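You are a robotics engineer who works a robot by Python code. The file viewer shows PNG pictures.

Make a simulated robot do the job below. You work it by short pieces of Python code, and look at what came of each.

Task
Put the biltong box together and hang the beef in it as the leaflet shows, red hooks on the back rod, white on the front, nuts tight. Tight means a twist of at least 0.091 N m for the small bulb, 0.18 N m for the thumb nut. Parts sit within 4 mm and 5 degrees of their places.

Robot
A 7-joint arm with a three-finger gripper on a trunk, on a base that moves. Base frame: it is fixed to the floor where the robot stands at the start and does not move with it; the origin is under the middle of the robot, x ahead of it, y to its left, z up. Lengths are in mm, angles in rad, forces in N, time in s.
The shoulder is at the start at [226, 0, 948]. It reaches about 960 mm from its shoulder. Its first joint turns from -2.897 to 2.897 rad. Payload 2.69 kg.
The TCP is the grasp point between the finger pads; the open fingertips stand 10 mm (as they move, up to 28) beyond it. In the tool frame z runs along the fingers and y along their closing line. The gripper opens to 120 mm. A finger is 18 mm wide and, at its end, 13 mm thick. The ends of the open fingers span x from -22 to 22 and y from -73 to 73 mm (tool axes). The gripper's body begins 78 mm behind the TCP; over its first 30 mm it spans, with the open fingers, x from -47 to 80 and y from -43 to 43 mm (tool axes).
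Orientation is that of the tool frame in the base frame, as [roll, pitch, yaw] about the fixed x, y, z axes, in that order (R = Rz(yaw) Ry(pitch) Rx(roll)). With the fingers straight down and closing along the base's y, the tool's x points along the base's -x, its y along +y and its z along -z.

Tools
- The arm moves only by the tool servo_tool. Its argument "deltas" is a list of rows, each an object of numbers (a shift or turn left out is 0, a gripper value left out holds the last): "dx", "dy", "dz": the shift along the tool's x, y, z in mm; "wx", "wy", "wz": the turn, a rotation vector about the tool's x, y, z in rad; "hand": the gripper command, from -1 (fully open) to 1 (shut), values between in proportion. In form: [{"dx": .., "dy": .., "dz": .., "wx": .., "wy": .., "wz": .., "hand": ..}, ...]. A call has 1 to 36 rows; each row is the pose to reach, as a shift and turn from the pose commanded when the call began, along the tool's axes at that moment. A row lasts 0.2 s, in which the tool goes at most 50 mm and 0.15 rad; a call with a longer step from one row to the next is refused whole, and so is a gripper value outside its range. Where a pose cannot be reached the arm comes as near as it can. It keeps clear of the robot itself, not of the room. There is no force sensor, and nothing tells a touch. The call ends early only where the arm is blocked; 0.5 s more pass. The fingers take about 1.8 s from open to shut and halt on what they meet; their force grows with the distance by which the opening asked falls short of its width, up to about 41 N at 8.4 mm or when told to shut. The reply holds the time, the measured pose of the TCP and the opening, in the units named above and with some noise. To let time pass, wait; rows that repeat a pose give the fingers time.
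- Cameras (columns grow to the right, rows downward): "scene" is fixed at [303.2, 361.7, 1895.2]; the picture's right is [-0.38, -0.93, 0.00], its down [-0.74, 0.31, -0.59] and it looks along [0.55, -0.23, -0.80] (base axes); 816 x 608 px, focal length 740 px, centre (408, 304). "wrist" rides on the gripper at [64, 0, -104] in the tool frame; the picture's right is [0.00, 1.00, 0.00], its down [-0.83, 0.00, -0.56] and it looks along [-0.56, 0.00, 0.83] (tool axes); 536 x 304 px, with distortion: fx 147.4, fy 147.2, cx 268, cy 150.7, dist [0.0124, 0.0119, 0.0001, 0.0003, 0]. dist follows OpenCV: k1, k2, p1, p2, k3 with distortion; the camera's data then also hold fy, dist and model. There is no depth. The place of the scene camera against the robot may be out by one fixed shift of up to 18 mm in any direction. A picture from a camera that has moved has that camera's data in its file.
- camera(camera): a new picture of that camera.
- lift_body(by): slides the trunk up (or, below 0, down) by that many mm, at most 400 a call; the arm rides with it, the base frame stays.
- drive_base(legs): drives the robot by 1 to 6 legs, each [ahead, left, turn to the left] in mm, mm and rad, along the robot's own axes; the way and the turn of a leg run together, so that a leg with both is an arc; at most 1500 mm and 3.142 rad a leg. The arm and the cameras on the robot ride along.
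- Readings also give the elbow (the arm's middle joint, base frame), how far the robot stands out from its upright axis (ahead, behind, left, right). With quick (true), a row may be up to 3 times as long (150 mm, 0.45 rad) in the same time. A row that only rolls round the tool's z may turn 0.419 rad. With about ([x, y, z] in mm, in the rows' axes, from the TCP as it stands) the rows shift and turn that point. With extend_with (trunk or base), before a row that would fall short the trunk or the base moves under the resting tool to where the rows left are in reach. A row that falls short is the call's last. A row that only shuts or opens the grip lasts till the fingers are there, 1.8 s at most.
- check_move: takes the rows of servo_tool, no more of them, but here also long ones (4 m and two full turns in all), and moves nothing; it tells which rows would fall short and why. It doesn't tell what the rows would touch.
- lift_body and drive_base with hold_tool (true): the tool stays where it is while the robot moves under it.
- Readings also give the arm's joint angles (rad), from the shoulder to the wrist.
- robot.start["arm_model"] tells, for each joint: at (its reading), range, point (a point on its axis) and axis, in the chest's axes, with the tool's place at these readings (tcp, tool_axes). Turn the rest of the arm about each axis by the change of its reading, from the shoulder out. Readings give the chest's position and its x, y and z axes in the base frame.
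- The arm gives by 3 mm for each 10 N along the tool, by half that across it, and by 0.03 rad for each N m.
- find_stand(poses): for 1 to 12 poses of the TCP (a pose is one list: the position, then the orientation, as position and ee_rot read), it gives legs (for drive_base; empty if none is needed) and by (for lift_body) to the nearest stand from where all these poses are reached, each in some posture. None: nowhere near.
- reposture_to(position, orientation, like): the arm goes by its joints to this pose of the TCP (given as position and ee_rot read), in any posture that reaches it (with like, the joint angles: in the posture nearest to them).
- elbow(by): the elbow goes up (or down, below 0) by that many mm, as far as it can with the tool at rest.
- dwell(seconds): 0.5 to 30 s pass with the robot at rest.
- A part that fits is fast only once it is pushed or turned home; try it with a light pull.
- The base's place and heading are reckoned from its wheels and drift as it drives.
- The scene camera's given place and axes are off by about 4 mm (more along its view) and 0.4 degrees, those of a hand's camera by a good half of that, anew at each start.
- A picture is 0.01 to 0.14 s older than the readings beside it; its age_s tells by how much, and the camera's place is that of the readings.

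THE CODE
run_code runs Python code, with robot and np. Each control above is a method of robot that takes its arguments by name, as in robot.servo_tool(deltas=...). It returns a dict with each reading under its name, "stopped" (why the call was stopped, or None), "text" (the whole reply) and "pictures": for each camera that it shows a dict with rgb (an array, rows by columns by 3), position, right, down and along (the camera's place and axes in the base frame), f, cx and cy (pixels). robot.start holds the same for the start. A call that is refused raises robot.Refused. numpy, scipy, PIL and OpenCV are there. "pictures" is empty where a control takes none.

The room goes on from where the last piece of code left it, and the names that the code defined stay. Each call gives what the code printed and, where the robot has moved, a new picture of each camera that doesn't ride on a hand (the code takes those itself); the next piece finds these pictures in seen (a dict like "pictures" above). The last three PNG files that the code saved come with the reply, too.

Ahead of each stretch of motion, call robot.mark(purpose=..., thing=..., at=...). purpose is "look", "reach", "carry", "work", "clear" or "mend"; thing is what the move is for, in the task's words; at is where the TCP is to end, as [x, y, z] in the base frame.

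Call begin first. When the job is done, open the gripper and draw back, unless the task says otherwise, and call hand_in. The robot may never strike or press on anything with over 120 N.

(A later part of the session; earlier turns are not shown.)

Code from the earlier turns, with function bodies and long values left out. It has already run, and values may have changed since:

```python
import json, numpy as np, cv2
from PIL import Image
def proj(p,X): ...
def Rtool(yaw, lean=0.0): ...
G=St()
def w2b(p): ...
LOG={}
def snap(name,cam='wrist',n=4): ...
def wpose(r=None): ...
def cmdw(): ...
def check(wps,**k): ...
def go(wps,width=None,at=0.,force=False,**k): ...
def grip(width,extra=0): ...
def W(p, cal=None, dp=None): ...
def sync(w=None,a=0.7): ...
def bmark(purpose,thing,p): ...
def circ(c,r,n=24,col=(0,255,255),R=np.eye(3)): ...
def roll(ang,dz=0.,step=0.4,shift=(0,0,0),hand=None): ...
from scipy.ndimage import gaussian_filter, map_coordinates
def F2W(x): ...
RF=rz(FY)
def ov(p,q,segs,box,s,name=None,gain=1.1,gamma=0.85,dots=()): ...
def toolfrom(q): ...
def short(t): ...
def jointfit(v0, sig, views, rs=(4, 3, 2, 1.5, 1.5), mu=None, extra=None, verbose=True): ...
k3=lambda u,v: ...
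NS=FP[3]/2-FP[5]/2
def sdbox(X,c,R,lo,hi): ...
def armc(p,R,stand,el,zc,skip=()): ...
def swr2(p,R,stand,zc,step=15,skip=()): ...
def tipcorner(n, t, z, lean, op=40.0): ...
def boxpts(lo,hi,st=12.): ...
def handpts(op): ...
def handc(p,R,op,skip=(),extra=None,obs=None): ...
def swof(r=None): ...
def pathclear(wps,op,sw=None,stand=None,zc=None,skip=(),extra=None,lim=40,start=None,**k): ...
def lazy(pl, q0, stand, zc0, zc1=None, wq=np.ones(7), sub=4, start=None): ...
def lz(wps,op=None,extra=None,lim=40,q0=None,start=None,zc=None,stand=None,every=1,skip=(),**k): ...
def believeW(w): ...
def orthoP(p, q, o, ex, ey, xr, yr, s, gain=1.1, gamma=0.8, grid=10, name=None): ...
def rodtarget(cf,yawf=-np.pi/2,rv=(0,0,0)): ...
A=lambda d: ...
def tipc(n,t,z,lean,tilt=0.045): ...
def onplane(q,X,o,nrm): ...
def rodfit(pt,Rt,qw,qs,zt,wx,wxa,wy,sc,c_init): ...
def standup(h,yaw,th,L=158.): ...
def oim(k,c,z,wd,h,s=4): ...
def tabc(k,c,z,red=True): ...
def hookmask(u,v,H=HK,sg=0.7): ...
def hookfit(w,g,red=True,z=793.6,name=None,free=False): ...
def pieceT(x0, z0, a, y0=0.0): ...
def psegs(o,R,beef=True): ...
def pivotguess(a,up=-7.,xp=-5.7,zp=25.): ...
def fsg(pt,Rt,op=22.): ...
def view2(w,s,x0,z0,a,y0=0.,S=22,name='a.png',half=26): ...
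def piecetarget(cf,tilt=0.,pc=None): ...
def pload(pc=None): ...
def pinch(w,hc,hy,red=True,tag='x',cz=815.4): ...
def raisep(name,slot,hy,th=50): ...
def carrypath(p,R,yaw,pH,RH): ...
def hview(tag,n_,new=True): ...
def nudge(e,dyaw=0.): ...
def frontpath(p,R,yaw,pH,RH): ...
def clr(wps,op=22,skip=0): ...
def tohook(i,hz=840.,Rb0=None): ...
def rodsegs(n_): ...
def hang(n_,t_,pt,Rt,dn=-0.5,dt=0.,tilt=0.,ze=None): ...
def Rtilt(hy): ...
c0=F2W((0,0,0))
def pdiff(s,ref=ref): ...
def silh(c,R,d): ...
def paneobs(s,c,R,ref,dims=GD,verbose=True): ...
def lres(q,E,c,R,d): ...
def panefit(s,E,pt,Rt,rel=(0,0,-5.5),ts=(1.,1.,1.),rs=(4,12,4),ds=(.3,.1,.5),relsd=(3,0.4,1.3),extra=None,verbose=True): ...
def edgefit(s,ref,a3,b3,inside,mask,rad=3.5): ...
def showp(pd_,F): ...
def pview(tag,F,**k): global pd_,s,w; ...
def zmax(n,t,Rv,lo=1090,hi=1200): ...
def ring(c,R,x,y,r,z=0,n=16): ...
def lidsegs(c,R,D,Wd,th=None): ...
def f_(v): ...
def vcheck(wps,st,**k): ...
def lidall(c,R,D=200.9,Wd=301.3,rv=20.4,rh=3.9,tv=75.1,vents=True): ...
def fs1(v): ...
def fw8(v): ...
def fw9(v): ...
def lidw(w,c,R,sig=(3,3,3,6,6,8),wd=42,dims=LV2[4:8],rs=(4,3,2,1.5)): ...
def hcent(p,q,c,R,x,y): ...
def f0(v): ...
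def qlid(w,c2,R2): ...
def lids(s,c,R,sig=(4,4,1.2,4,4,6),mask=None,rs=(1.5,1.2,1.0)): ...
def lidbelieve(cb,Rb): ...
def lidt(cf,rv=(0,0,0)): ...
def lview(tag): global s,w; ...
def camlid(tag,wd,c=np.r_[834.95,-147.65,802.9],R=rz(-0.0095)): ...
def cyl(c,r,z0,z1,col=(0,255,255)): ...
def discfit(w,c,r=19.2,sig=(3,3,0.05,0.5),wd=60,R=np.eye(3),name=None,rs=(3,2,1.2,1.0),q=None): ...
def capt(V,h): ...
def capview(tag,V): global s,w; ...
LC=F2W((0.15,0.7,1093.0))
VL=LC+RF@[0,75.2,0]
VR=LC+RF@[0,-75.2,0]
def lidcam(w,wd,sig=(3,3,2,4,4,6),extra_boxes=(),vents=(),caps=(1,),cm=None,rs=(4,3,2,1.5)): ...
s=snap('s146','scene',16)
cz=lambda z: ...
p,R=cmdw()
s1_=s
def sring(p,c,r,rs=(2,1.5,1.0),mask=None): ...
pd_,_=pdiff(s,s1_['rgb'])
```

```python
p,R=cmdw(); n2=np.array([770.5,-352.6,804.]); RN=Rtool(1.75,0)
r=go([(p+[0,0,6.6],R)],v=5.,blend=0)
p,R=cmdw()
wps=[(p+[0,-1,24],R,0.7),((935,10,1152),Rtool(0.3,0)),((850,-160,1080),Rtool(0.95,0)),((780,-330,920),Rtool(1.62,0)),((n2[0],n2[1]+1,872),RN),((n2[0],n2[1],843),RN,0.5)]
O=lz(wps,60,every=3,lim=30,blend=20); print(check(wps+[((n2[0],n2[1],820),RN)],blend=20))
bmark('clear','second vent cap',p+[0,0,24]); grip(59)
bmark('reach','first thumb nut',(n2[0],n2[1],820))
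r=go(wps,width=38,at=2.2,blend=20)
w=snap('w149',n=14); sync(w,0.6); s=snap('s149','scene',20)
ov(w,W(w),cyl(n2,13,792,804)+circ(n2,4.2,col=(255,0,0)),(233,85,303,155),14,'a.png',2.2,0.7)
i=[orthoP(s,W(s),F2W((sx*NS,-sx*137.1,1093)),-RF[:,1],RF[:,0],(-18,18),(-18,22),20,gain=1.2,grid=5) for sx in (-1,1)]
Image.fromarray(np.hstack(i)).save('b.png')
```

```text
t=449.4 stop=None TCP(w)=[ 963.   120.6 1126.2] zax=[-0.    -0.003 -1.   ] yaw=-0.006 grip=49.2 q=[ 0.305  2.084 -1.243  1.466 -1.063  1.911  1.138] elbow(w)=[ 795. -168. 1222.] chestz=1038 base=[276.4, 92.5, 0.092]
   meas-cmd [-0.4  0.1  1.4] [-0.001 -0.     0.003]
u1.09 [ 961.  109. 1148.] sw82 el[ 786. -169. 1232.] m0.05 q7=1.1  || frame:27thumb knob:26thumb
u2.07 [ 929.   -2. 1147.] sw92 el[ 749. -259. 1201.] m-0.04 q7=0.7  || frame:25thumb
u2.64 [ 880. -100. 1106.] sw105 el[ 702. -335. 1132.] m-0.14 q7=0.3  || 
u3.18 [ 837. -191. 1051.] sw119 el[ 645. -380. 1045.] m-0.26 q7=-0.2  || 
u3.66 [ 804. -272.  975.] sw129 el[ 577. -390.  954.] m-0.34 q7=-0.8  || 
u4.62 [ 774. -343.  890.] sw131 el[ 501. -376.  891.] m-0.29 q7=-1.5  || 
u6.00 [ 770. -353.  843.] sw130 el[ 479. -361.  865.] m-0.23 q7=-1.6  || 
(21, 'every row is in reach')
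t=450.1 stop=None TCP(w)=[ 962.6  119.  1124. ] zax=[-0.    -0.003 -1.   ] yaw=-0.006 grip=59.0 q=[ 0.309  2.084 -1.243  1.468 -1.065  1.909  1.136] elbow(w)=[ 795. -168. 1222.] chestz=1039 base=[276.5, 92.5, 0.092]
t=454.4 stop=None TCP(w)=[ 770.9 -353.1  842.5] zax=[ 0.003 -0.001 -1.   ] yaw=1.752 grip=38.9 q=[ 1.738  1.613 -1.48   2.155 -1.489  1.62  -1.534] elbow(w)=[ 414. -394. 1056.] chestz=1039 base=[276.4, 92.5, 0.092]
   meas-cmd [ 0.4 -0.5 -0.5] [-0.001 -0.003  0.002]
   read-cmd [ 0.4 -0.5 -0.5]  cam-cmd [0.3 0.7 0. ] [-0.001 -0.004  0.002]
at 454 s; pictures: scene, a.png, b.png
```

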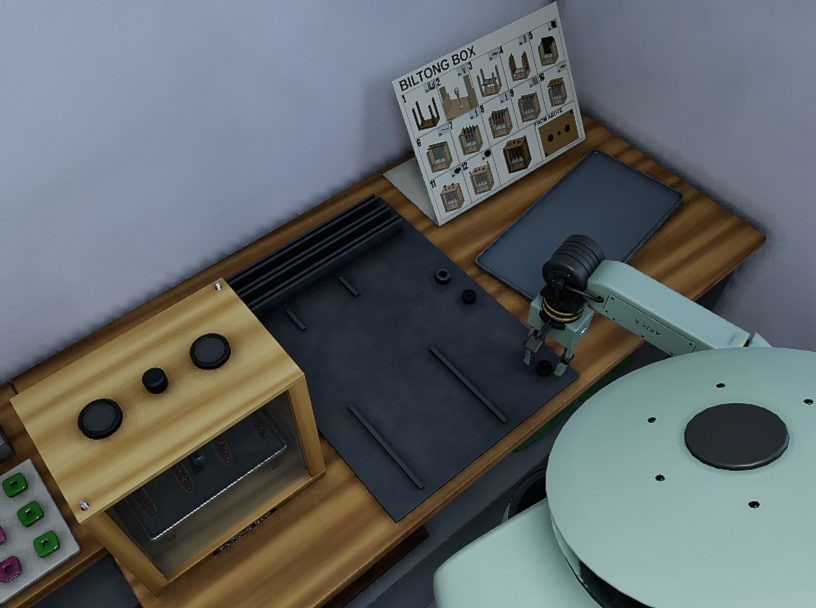

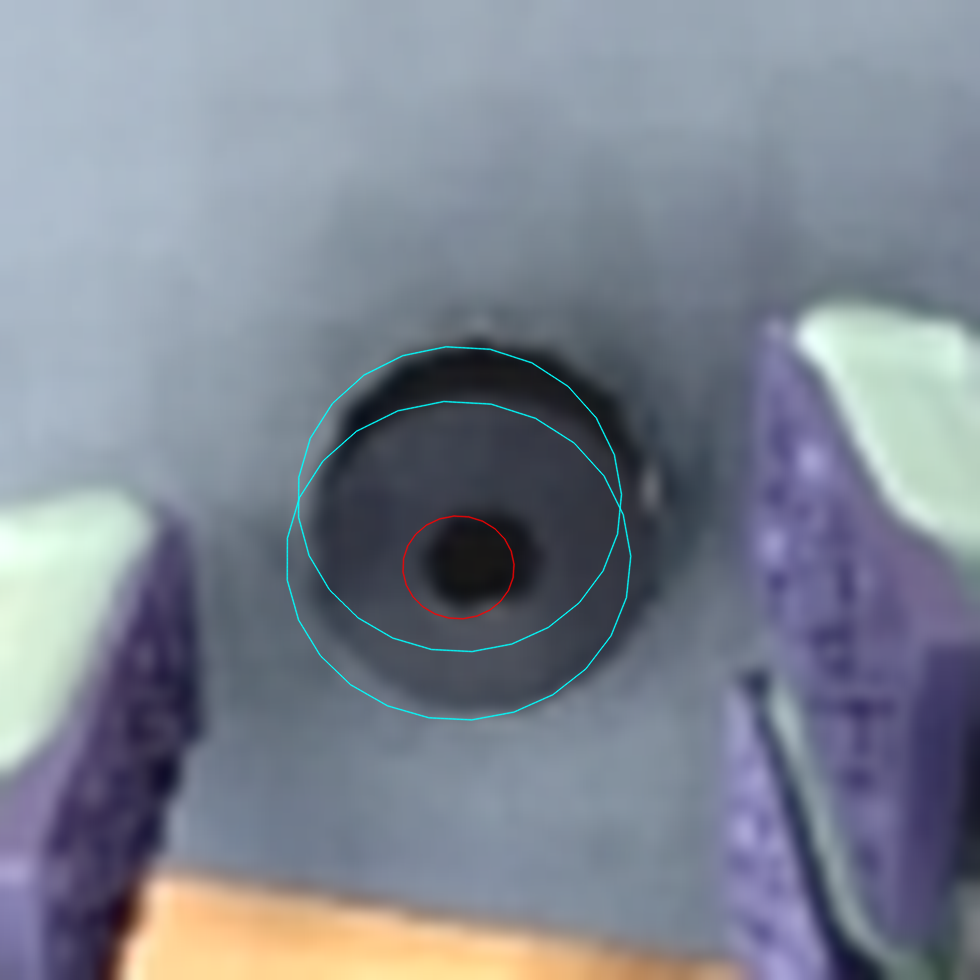

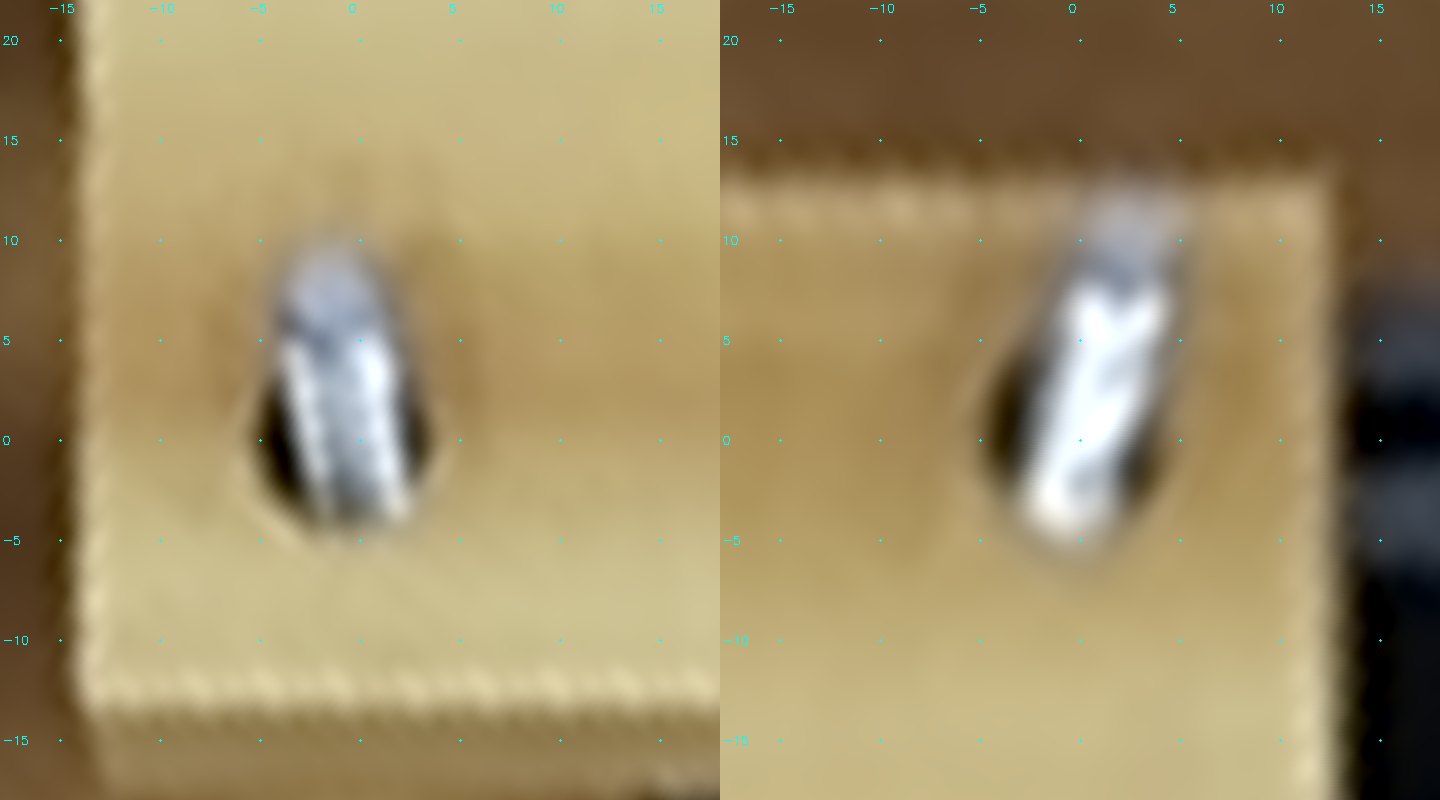

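```python
def bore(w,c,q=None,rmax=8.):
    q=q or W(w); pt,Rt=toolfrom(q); g=np.arange(-rmax,rmax+.01,0.2); U,V=np.meshgrid(g,g)
    for it in range(3):
        X=c+U[...,None]*Rt[:,0]+V[...,None]*Rt[:,1]; uv=proj(q,X.reshape(-1,3))-0.5
        a=map_coordinates(w['rgb'].mean(-1),[uv[:,1],uv[:,0]],order=3).reshape(U.shape); rr=np.hypot(U,V); m=(rr>6)&(rr<rmax)
        M=np.c_[np.ones(m.sum()),U[m],V[m]]; k=np.linalg.lstsq(M,a[m],rcond=None)[0]; bg=k[0]+k[1]*U+k[2]*V; lo=np.percentile(a[rr<3],10)
        e=np.clip(((bg-a)/(bg-lo)-0.2)/0.4,0,1)*(rr<6.5); c=c+(e*U).sum()/e.sum()*Rt[:,0]+(e*V).sum()/e.sum()*Rt[:,1]
    print('bore',c.round(2),'r %.2f'%np.sqrt(e.sum()*0.04/np.pi),'in tool',(Rt.T@(c-pt)).round(2)); return c
pt,Rt=believeW(w); nc=bore(w,n2+Rt@[0.5,1.8,0])
pg=np.r_[(nc-Rt@[0,0.4,0])[:2],820.3]
r=go([(pg+[0,0,11],RN),(pg,RN,0.6)],v=10,blend=3)
w=snap('w150',n=10); nc2=bore(w,nc)
r=grip(20.5)
w=snap('w151',n=14); sync(w,0.4); nc3=bore(w,nc2); pt,Rt=toolfrom(W(w))
ov(w,W(w),cyl(nc3,13,792,804)+circ(nc3,4.2,col=(255,0,0)),(233,95,303,165),14,'a.png',2.2,0.7)
```

```text
bore [ 772.11 -351.55  804.01] r 4.30 in tool [ 0.23  1.19 39.03]
t=456.0 stop=None TCP(w)=[ 772.6 -352.9  820.2] zax=[-0.002  0.005 -1.   ] yaw=1.750 grip=38.9 q=[ 1.733  1.588 -1.532  2.152 -1.531  1.597 -1.532] elbow(w)=[ 413. -398. 1043.] chestz=1039 base=[276.4, 92.5, 0.092]
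   meas-cmd [ 0.9 -1.3 -0.1] [0.005 0.002 0.   ]
bore [ 772.17 -353.17  804.  ] r 4.18 in tool [-0.45  0.27 16.7 ]
t=457.0 stop=None TCP(w)=[ 772.6 -352.9  820. ] zax=[-0.002  0.005 -1.   ] yaw=1.750 grip=25.9 q=[ 1.733  1.588 -1.532  2.152 -1.531  1.595 -1.532] elbow(w)=[ 413. -398. 1043.] chestz=1039 base=[276.4, 92.5, 0.092]
   read-cmd [ 0.9 -1.3 -0.3]  cam-cmd [ 0.2 -1.2  0.2] [ 0.004  0.004 -0.001]
bore [ 772.22 -353.22  804.  ] r 4.23 in tool [-0.5   0.31 16.51]
at 457 s; pictures: scene, a.png
```

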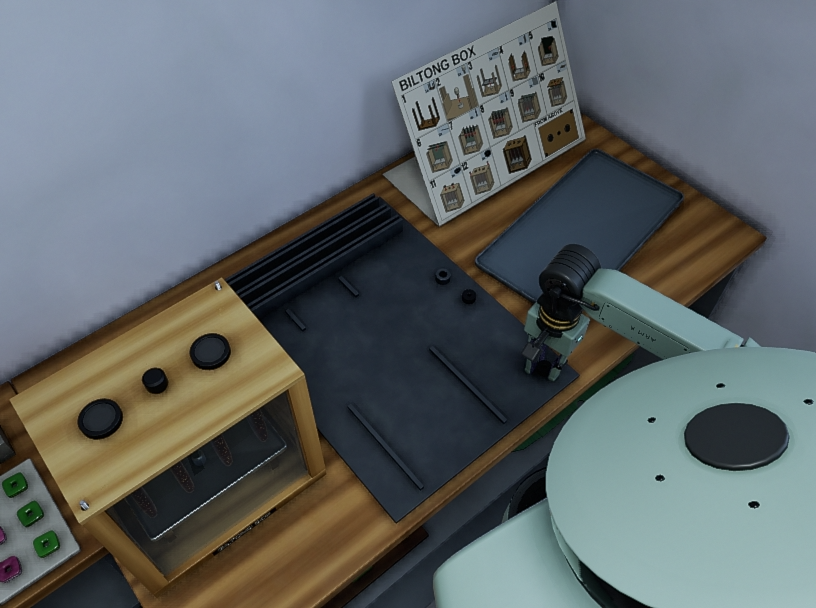

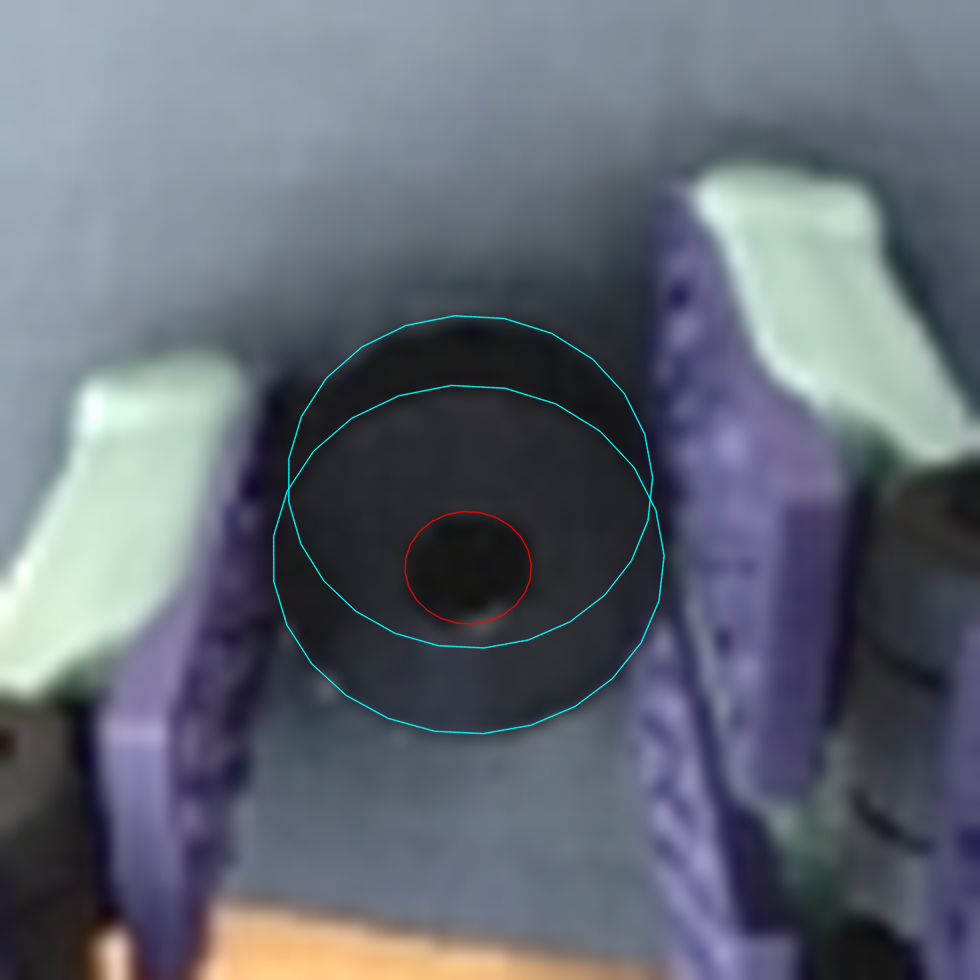

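```python
NO=np.array([-0.4,0.35,16.4]); NP=boxpts((-13,-13,16),(13,13,32.4),8)
SF=F2W((-NS,137.4,1105.5)); SB=F2W((NS,-137.1,1105.8))
def nutt(S,h,R): return S+[0,0,h+16]-R@NO        # h: nut's underside above the stud tip
p,R=cmdw(); RS=Rtool(4.2,0); pH=nutt(SF,5.5,RS)
wps=[(p+[0,0,25],R,0.6),((778,-260,1000),Rtool(2.3,0)),((800,-40,1140),Rtool(3.1,0)),((820,230,1157),Rtool(3.95,0)),(pH+[-14,-10,10],RS,0.8),(pH,RS,0.4)]
O=lz(wps,26,NP,every=3,lim=30,blend=22); print(check(wps,blend=22))
bmark('carry','first thumb nut',nutt(SF,-12.5,RS))
r=go(wps,blend=22)
def nutview(tag,S,wd=26,held=True):
    global w,s
    w=snap('w'+tag,n=14); s=snap('s'+tag,'scene',16)
    q2,pt,Rt,Sg=lidcam(w,wd,caps=(1,-1),cm=(15,14,34),sig=(3,3,2,4,4,6))
    nb=bore(w,pt+Rt@NO,q2); print('nut underside - stud tip',(nb+Rt[:,2]*16-S).round(2))
    i0=ov(w,q2,[(a,b,(255,0,0)) for a,b in Sg]+circ(nb,4.2)+circ(nb,13),(118,0,418,220),3,None,1.5,0.75)
    u=proj(W(s),S).round().astype(int); i1=ov(s,W(s),circ(nb,13)+circ(nb+Rt[:,2]*12,13)+circ(S,2.8,col=(255,0,0))+circ(S*[1,1,0]+[0,0,1093],2.8,col=(255,0,0)),(u[0]-30,u[1]-35,u[0]+30,u[1]+20),12,None,1.7,0.7)
    Image.fromarray(np.hstack([i0,i1])).save('a.png'); return q2,pt,Rt,nb
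sync(snap('tmp',n=4),0.5); q2,pt,Rt,nb=nutview('152',SF)
```

```text
u0.94 [ 772. -350.  843.] sw90 el[ 414. -394. 1059.] m0.39 q7=-1.5  || 
u1.63 [ 776. -294.  943.] sw90 el[ 436. -394. 1105.] m0.26 q7=-1.7  || 
u2.19 [ 782. -218. 1027.] sw90 el[ 485. -389. 1149.] m0.17 q7=-1.8  || 
u2.64 [ 792. -120. 1089.] sw86 el[ 560. -367. 1196.] m0.14 q7=-1.9  || 
u3.08 [ 802.  -19. 1141.] sw79 el[ 639. -313. 1242.] m0.06 q7=-2.0  || 
u3.51 [ 810.   96. 1149.] sw71 el[ 712. -233. 1270.] m-0.05 q7=-2.2  || 
u3.93 [ 819.  212. 1156.] sw69 el[ 764. -128. 1279.] m-0.10 q7=-2.4  || 
u4.76 [ 854.  301. 1154.] sw72 el[ 790.  -32. 1264.] m-0.06 q7=-2.7  || frame:28load stud2:26load
u6.00 [ 878.  333. 1143.] sw73 el[ 796.    5. 1250.] m-0.02 q7=-2.8  || frame:18load stud2:3load
(26, 'every row is in reach')
t=462.6 stop=None TCP(w)=[ 880.2  331.5 1142.3] zax=[-0.    -0.002 -1.   ] yaw=-2.086 grip=25.9 q=[-0.291  2.063 -1.272  1.222 -1.169  1.99  -2.723] elbow(w)=[ 818.   12. 1218.] chestz=1039 base=[276.4, 92.5, 0.092]
   meas-cmd [ 2.2 -1.  -1.1] [-0.002  0.    -0.002]
   read-cmd [ 2.2 -1.  -1.1]  cam-cmd [ 0.9  0.1 -3.3] [-0.002  0.002 -0.005]
v [ 0.17  0.28 -1.27  1.26 -6.77  0.28]
sd [0.21 0.43 0.37 1.5  1.61 1.7 ]
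[(106, np.float64(0.1))]
tool (frame) [ -84.97  137.46 1139.14] tilt [ 0.  -5.7 -2.5] -cmd [ 1.   0.8 -3.2]
bore [ 879.04  333.77 1122.73] r 4.32 in tool [-0.19  1.08 16.4 ]
nut underside - stud tip [1.23 0.7  1.23]
at 463 s; pictures: scene, a.png
```

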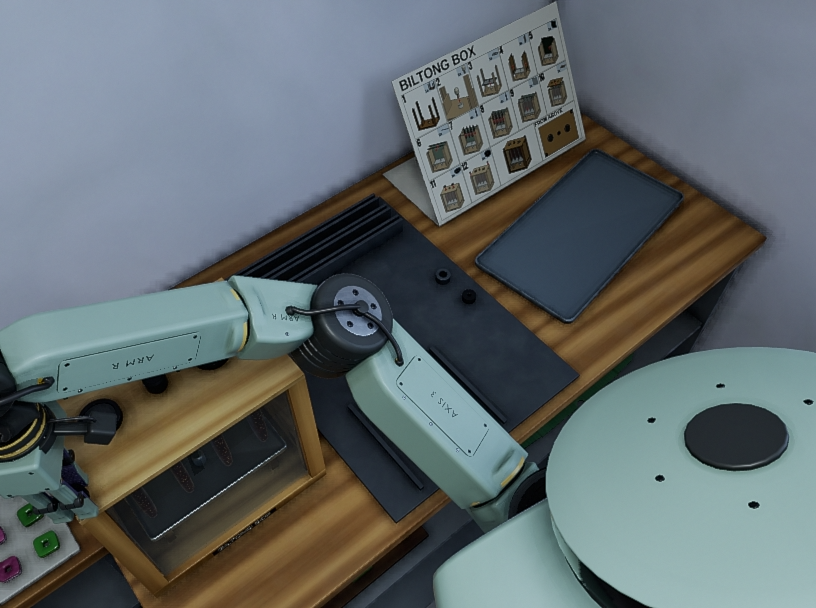

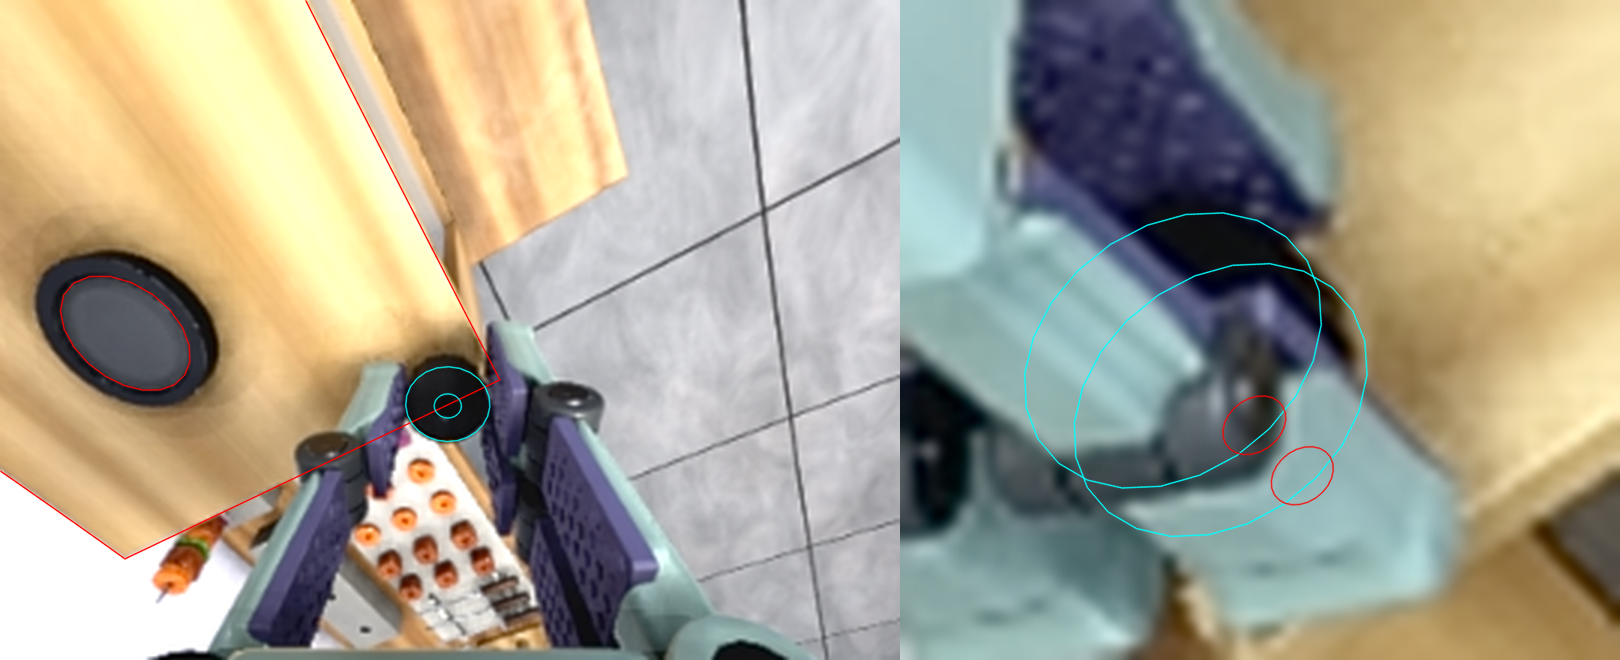

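```python
q2,pt,Rt,Sg=lidcam(w,26,caps=(1,-1),cm=(15,14,34),sig=(3,3,2,4,4,6))
nb=pt+Rt@NO; print((nb+Rt[:,2]*16-SF).round(2))
sg=[(a,b,(255,0,0)) for a,b in Sg]
i0=ov(w,q2,circ(nb,4.2)+circ(nb,13)+circ(nb+Rt[:,2]*12,13),(243,108,293,158),14,None,3.0,0.6); i1=ov(w,q2,[],(243,108,293,158),14,None,3.0,0.6)
Image.fromarray(np.hstack([i1,i0])).save('a.png')
ov(w,q2,sg,(60,0,300,200),6,'b.png',0.9,1.2)
q0=W(w); p0_,R0_=toolfrom(q0); print(RF.T@(p0_-c0), RF.T@(wpose()[0]-c0))
for sig in ((3,3,2,1,1,6),(3,3,2,10,10,10)):
    q3,p3,R3,_=lidcam(w,26,caps=(1,-1),cm=(15,14,34),sig=sig); print((p3+R3@(NO+[0,0,16])-SF).round(2))
```

```text
v [ 0.17  0.28 -1.27  1.26 -6.77  0.28]
sd [0.21 0.43 0.37 1.5  1.61 1.7 ]
[(106, np.float64(0.1))]
tool (frame) [ -84.97  137.46 1139.14] tilt [ 0.  -5.7 -2.5] -cmd [ 1.   0.8 -3.2]
[1.96 0.53 1.24]
[ -85.825  137.027 1140.119] [ -84.55   135.917 1142.3  ]
v [ 0.84  0.6  -0.08  0.14 -1.47 -0.63]
sd [0.14 0.32 0.22 0.86 0.9  1.59]
[(106, np.float64(0.14))]
tool (frame) [ -84.8   137.63 1140.1 ] tilt [-1.1 -0.4 -3.5] -cmd [ 1.2  0.9 -2.2]
[1.96 0.65 2.19]
v [-0.01  0.14 -1.59  1.74 -8.16  0.65]
sd [0.23 0.46 0.4  1.61 1.73 1.77]
[(106, np.float64(0.11))]
tool (frame) [ -85.01  137.38 1138.9 ] tilt [ 0.5 -7.1 -2.2] -cmd [ 1.   0.7 -3.4]
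[1.96 0.46 1.  ]
at 463 s; pictures: a.png, b.png
```

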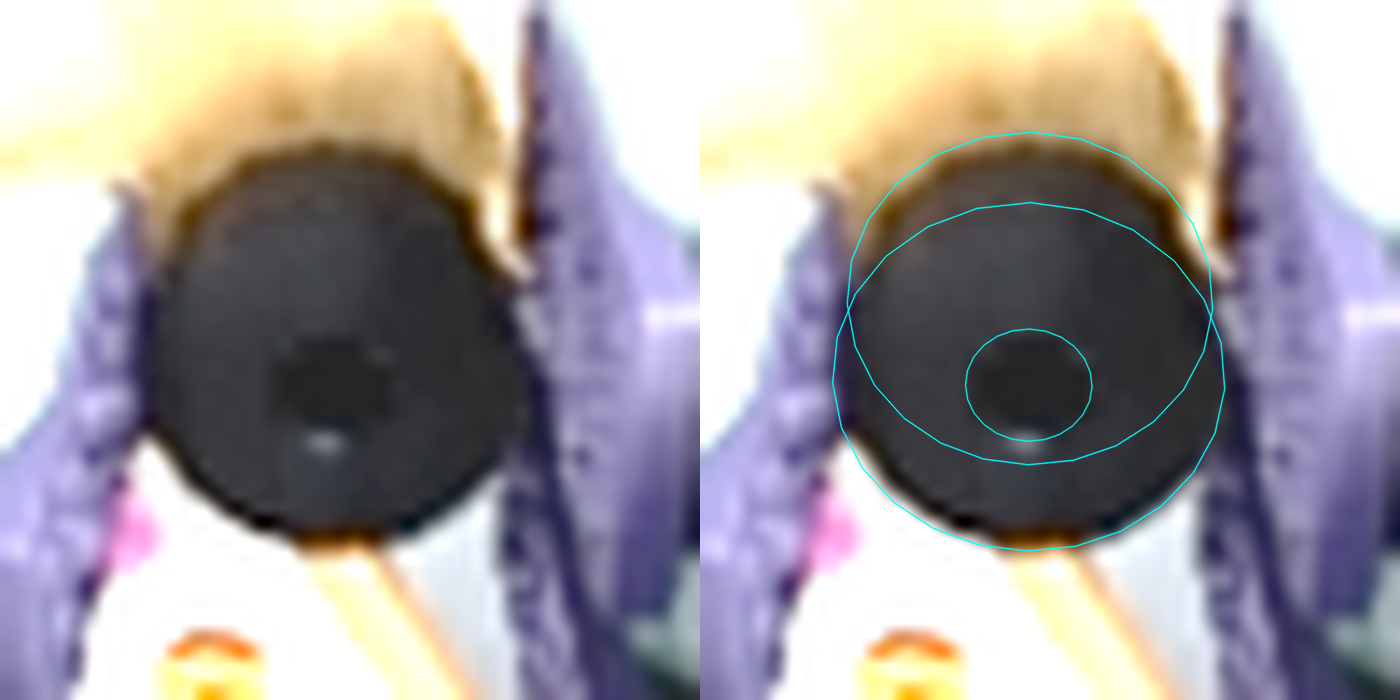

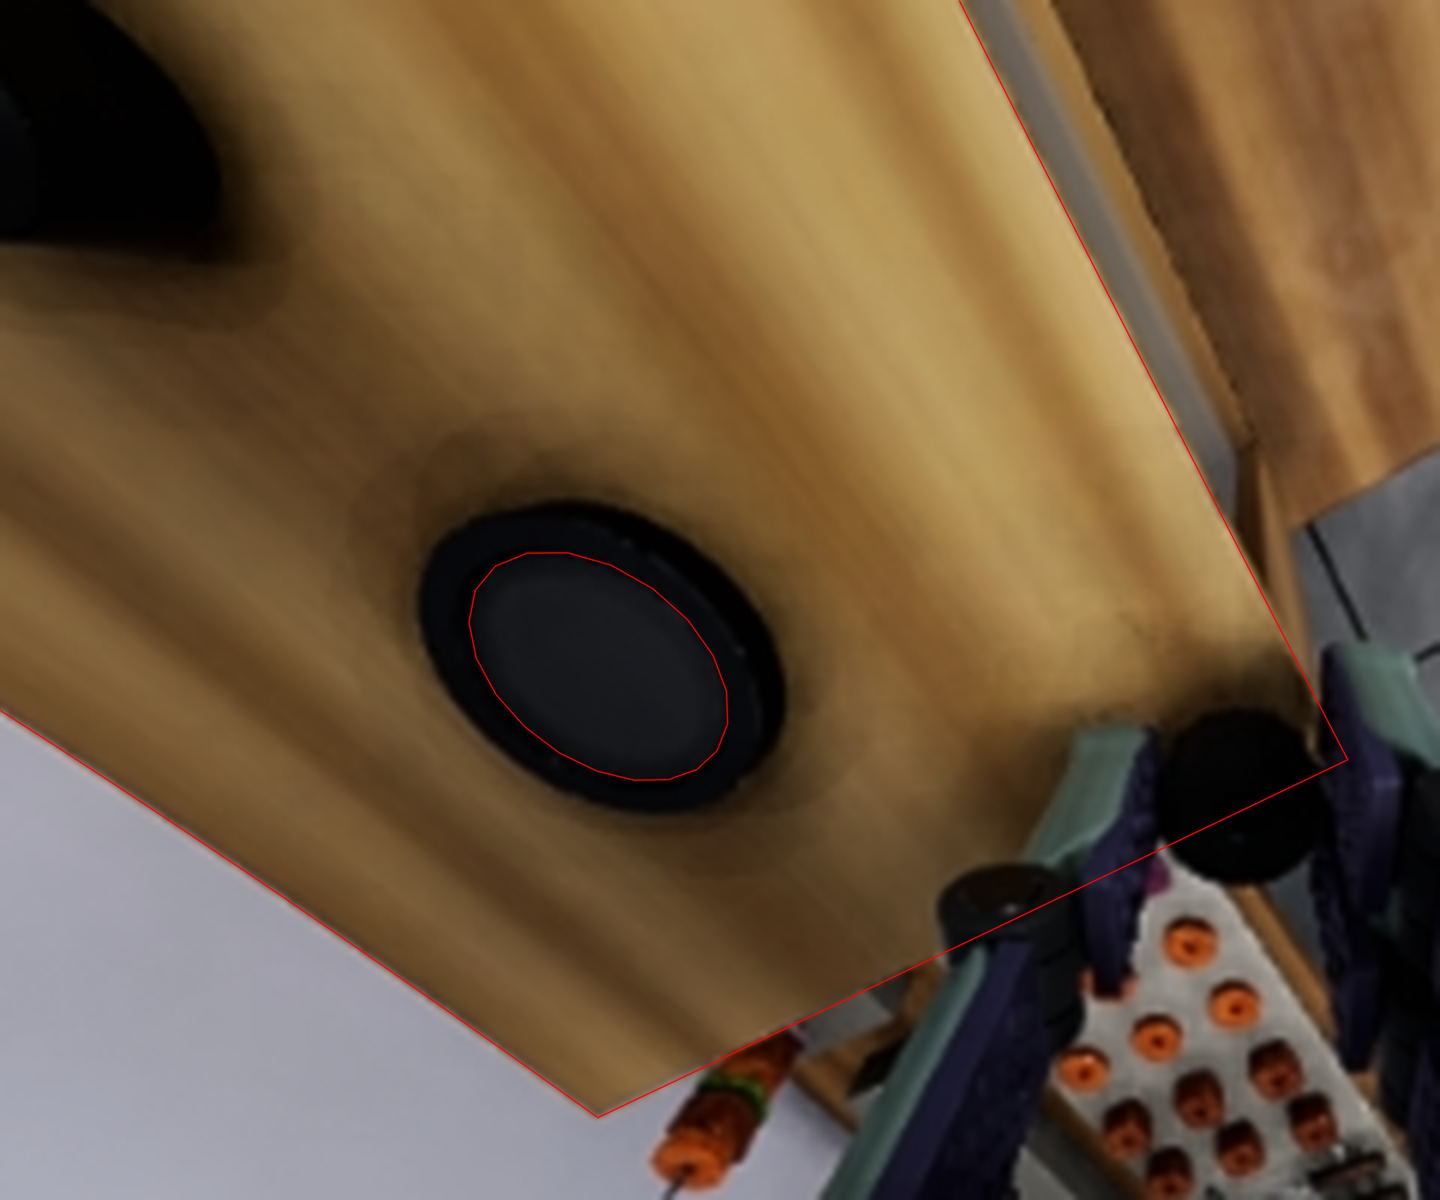

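```python
G.cmd=(w2b(pt+[0,0,1.0]),G.Rw.T@cmdw()[1]); p,R=cmdw()
r=go([(p+[-2.3,-0.2,0.0],R),(p+[-2.3,-0.2,-7.0],R)],v=2.2,blend=0)
def nutview(tag,S,wd=26):
    global w,s
    w=snap('w'+tag,n=14); s=snap('s'+tag,'scene',16)
    q2,pt,Rt,Sg=lidcam(w,wd,caps=(1,-1),cm=(15,14,34),sig=(3,3,2,3,3,6))
    nb=pt+Rt@NO; print('nut underside - stud tip',(nb+Rt[:,2]*16-S).round(2),'kin z',toolfrom(W(w))[0][2].round(1),wpose()[0][2].round(1),'cmd z',cmdw()[0][2].round(1))
    i0=ov(w,q2,[(a,b,(255,0,0)) for a,b in Sg],(158,0,378,220),3,None,1.2,0.85); i2=ov(w,q2,circ(nb,4.2)+circ(nb,13),(248,110,288,165),12,None,3.0,0.6)
    u=proj(W(s),S).round().astype(int); i1=ov(s,W(s),circ(nb,13)+circ(nb+Rt[:,2]*12,13)+circ(S*[1,1,0]+[0,0,1093],2.8,col=(255,0,0)),(u[0]-25,u[1]-30,u[0]+25,u[1]+25),12,None,1.7,0.7)
    Image.fromarray(np.hstack([i0,i2,i1])).save('a.png'); return q2,pt,Rt,nb
q2,pt,Rt,nb=nutview('153',SF)
```

```text
t=464.3 stop=None TCP(w)=[ 877.6  332.7 1135.6] zax=[ 0.    -0.001 -1.   ] yaw=-2.086 grip=25.9 q=[-0.284  2.056 -1.271  1.246 -1.169  1.979 -2.709] elbow(w)=[ 819.   10. 1217.] chestz=1039 base=[276.5, 92.5, 0.092]
   meas-cmd [ 0.1 -0.2  2.5] [-0.    -0.001 -0.001]
v [-1.33 -0.78 -1.11  0.85 -6.51  1.41]
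sd [0.17 0.42 0.32 1.4  1.35 1.74]
[(107, np.float64(0.11))]
tool (frame) [ -87.23  137.12 1133.99] tilt [ 2.2 -7.8 -1. ] -cmd [ 0.  -0.1  0.8]
nut underside - stud tip [-0.24  0.28 -3.91] kin z 1134.8 1135.6 cmd z 1133.1
at 464 s; pictures: scene, a.png
```

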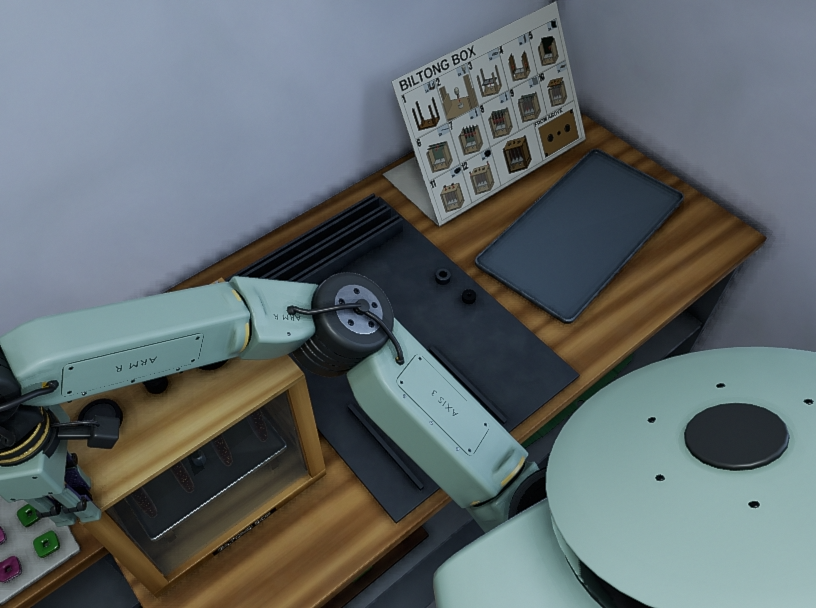

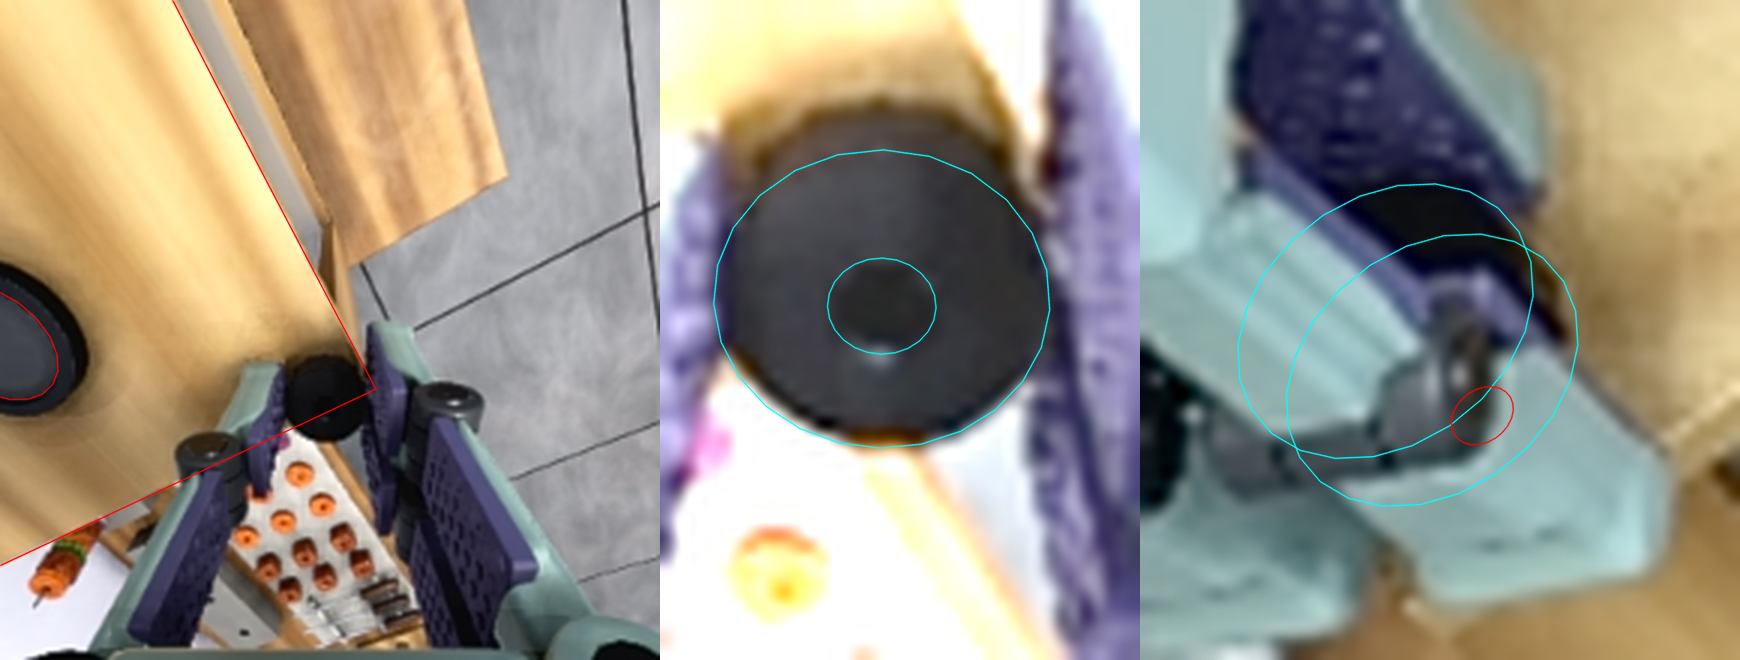

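```python
p,R=cmdw(); bmark('work','first thumb nut',nutt(SF,-12.5,RS))
r=go([(p+[0,0,-2.0],R)],v=2.2,blend=0)
q2,pt,Rt,nb=nutview('154',SF)
```

```text
t=465.1 stop=None TCP(w)=[ 877.5  332.4 1135.4] zax=[ 0.003  0.004 -1.   ] yaw=-2.086 grip=25.9 q=[-0.279  2.056 -1.267  1.255 -1.171  1.974 -2.704] elbow(w)=[ 820.   11. 1216.] chestz=1039 base=[276.5, 92.6, 0.092]
   meas-cmd [ 0.  -0.5  4.3] [ 0.005 -0.003 -0.001]
v [-0.35  0.95 -2.76  1.04 -4.53  2.38]
sd [0.17 0.41 0.32 1.4  1.36 1.73]
[(107, np.float64(0.11))]
tool (frame) [ -87.15  137.03 1133.66] tilt [  4.5 -10.7  -3.3] -cmd [ 0.1 -0.2  2.5]
nut underside - stud tip [-0.07  0.26 -4.24] kin z 1136.2 1135.4 cmd z 1131.1
at 465 s; pictures: scene, a.png
```

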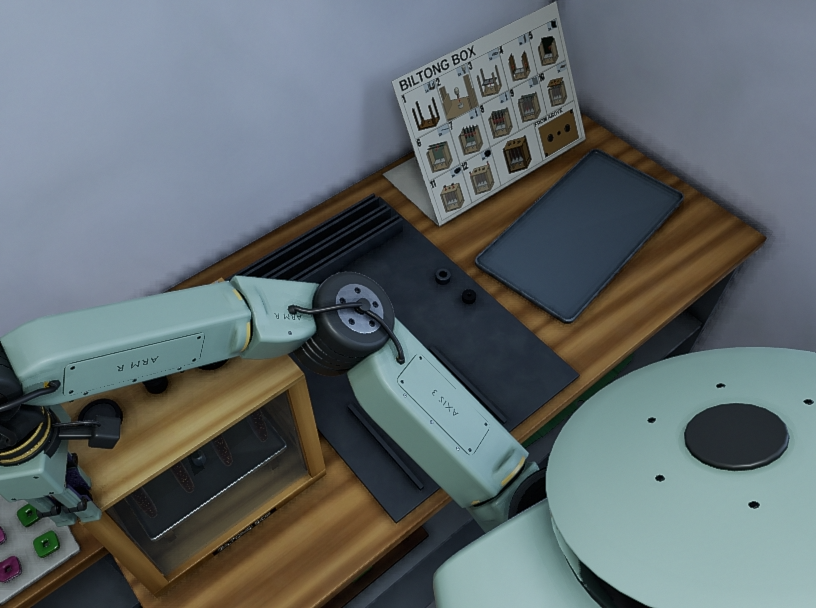

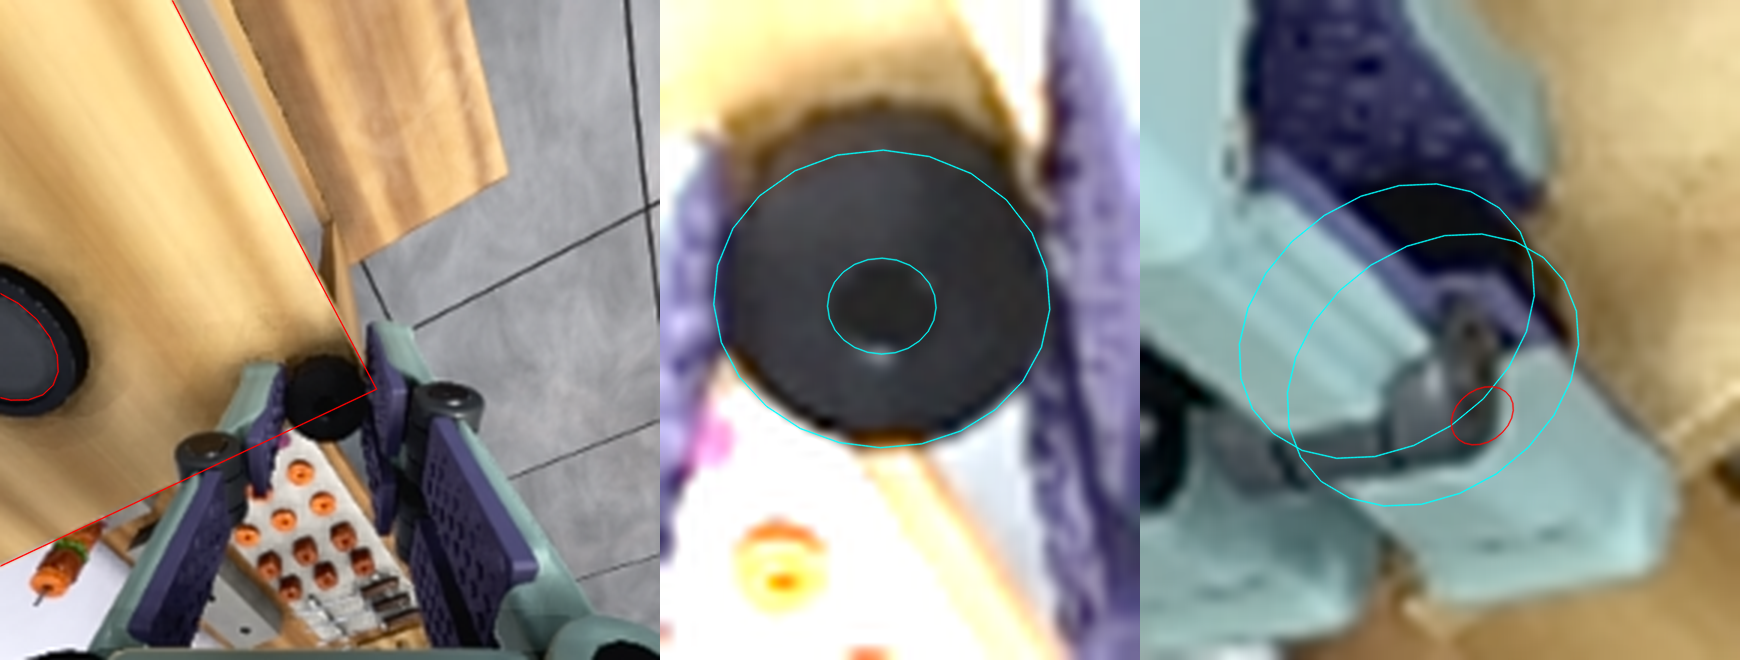

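```python
r=roll(5.52,dz=0.3)
q2,pt,Rt,nb=nutview('155',SF)
```

```text
t=468.5 stop=None TCP(w)=[ 879.2  331.8 1131.3] zax=[ 0.002  0.    -1.   ] yaw=-1.327 grip=25.9 q=[-0.25   2.149 -1.396  1.26  -1.049  1.881  2.77 ] elbow(w)=[ 804.    1. 1241.] chestz=1038 base=[276.4, 92.5, 0.092]
   meas-cmd [ 1.7 -1.1  0.5] [ 0.001 -0.002 -0.005]
v [ 0.59  1.43 -0.94  1.41 -3.35 -3.2 ]
sd [0.18 0.31 0.16 2.04 1.12 1.17]
[(119, np.float64(0.23))]
tool (frame) [ -85.42  137.58 1129.65] tilt [  1.9  -5.  -10.6] -cmd [ 1.9  0.3 -1.2]
nut underside - stud tip [ 1.16  0.5  -8.26] kin z 1130.5 1131.3 cmd z 1130.8
at 468 s; pictures: scene, a.png
```

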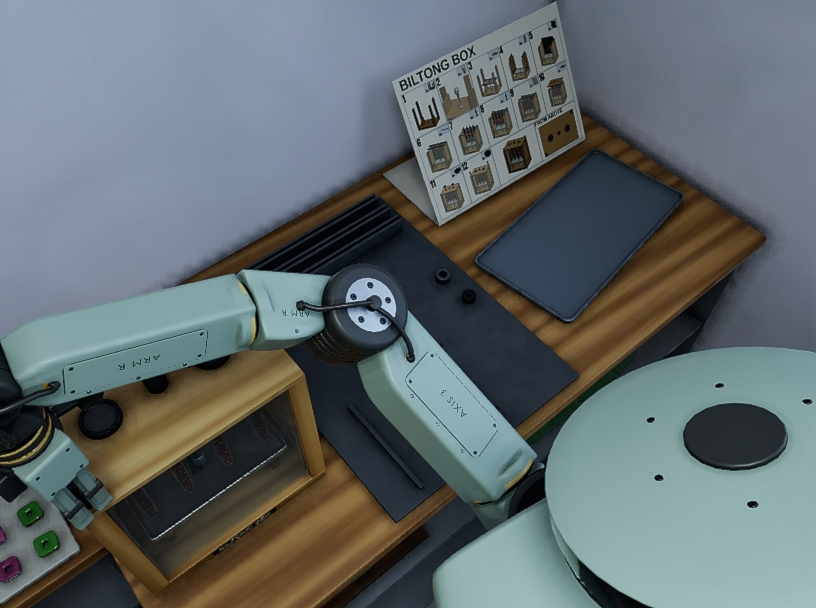

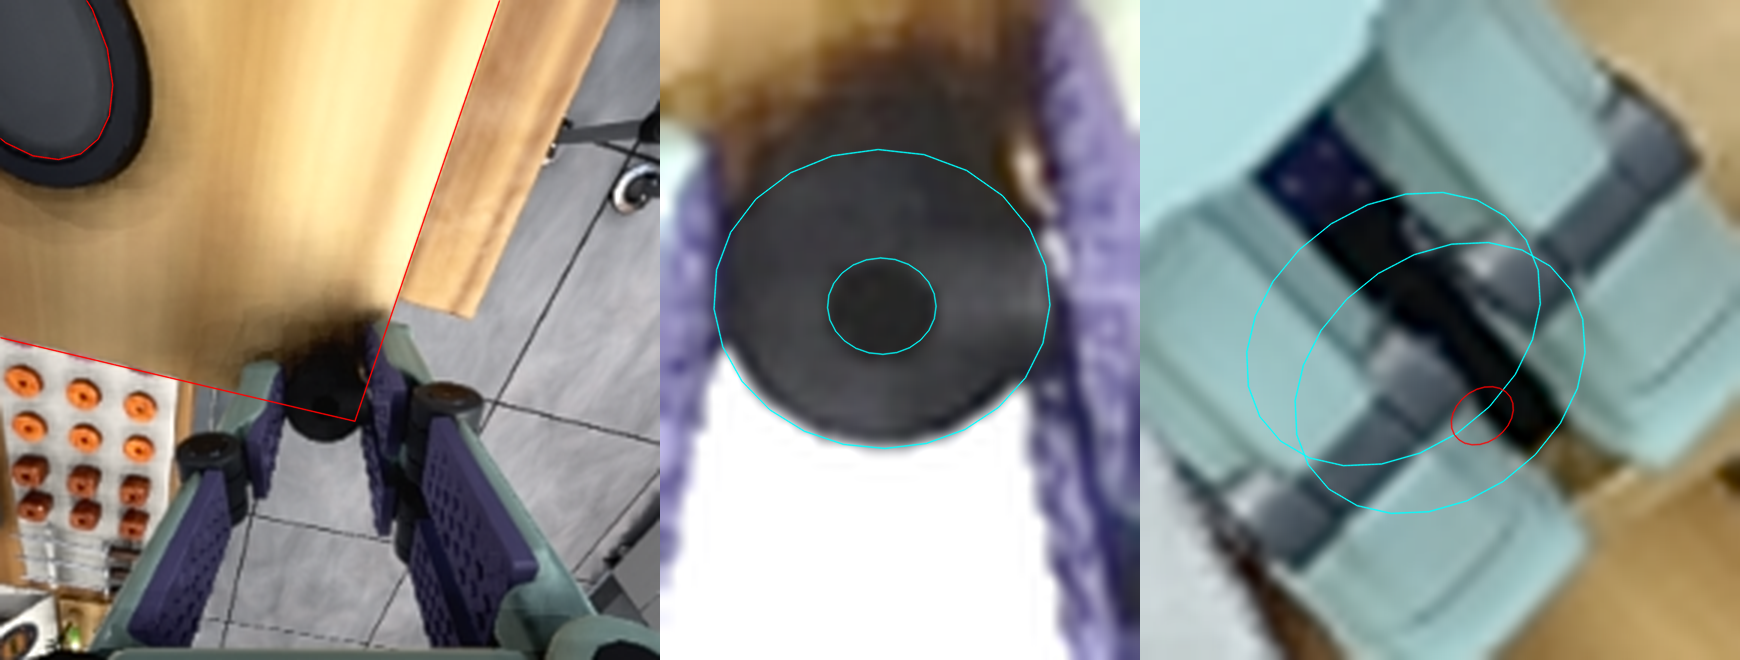

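```python
r=grip(37)
wA=snap('w156',n=8)
r=roll(-5.55,dz=0.)
q2,pt,Rt,nb=nutview('157',SF,37)
def nutz(w,q2,S,tag=''):
    # height of the nut's top from its far rim, given that it is on the stud's axis
    pt,Rt=toolfrom(q2); f=lambda v:(q2,[sg for sg in ring(np.array([S[0],S[1],v[0]])+Rt[:,1]*v[1],Rt,0,0,12.9,n=24) if ((sg[0]+sg[1])/2-S)@Rt[:,0]<-6],[])
    v=jointfit([(pt+Rt@NO)[2],0],(5,1),[(w,f,None,0.3)],rs=(3,2,1.2),verbose=False); print(tag,'nut top z %.2f'%v[0],'(seated: 1109) side %.2f'%v[1],len(G.Es[0])); return v[0]
nutz(w,q2,SF)
for k in ('w154','w155'):
    qq=lidcam(LOG[k],26,caps=(1,-1),cm=(15,14,34),sig=(3,3,2,3,3,6))[0]; nutz(LOG[k],qq,SF,k)
```

```text
t=469.1 stop=None TCP(w)=[ 876.7  331.6 1132.9] zax=[-0.    -0.001 -1.   ] yaw=-1.319 grip=37.2 q=[-0.25   2.15  -1.395  1.258 -1.047  1.883  2.765] elbow(w)=[ 804.    0. 1241.] chestz=1038 base=[276.4, 92.5, 0.092]
t=472.5 stop=None TCP(w)=[ 876.6  331.3 1133.1] zax=[ 0.001  0.001 -1.   ] yaw=-2.054 grip=37.2 q=[-0.29   2.012 -1.218  1.262 -1.218  2.011 -2.721] elbow(w)=[ 826.   13. 1203.] chestz=1038 base=[276.4, 92.5, 0.092]
   meas-cmd [-0.9 -1.6  2.3] [ 0.003 -0.002  0.001]
v [ 0.12  1.5  -2.52  1.9  -6.63 -2.32]
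sd [0.16 0.4  0.3  1.47 1.29 1.82]
[(104, np.float64(0.12))]
tool (frame) [ -86.74  136.74 1130.82] tilt [ 2.9 -8.3 -1.2] -cmd [ 0.5 -0.5 -0. ]
nut underside - stud tip [ 0.24 -0.08 -7.08] kin z 1133.0 1133.1 cmd z 1130.8
 nut top z 1113.43 (seated: 1109) side -0.93 8
v [-0.35  0.95 -2.76  1.04 -4.53  2.38]
sd [0.17 0.41 0.32 1.4  1.36 1.73]
[(107, np.float64(0.11))]
tool (frame) [ -87.15  137.03 1133.66] tilt [  4.6 -10.7 -33.3] -cmd [ 0.1 -0.2  2.8]
w154 nut top z 1117.63 (seated: 1109) side 0.42 8
v [ 0.59  1.43 -0.94  1.41 -3.35 -3.2 ]
sd [0.18 0.31 0.16 2.04 1.12 1.17]
[(119, np.float64(0.23))]
tool (frame) [ -85.42  137.58 1129.65] tilt [  0.4  -4.6 722.6] -cmd [ 1.9  0.3 -1.2]
w155 nut top z 1113.70 (seated: 1109) side -1.14 8
at 473 s; pictures: scene, a.png
```

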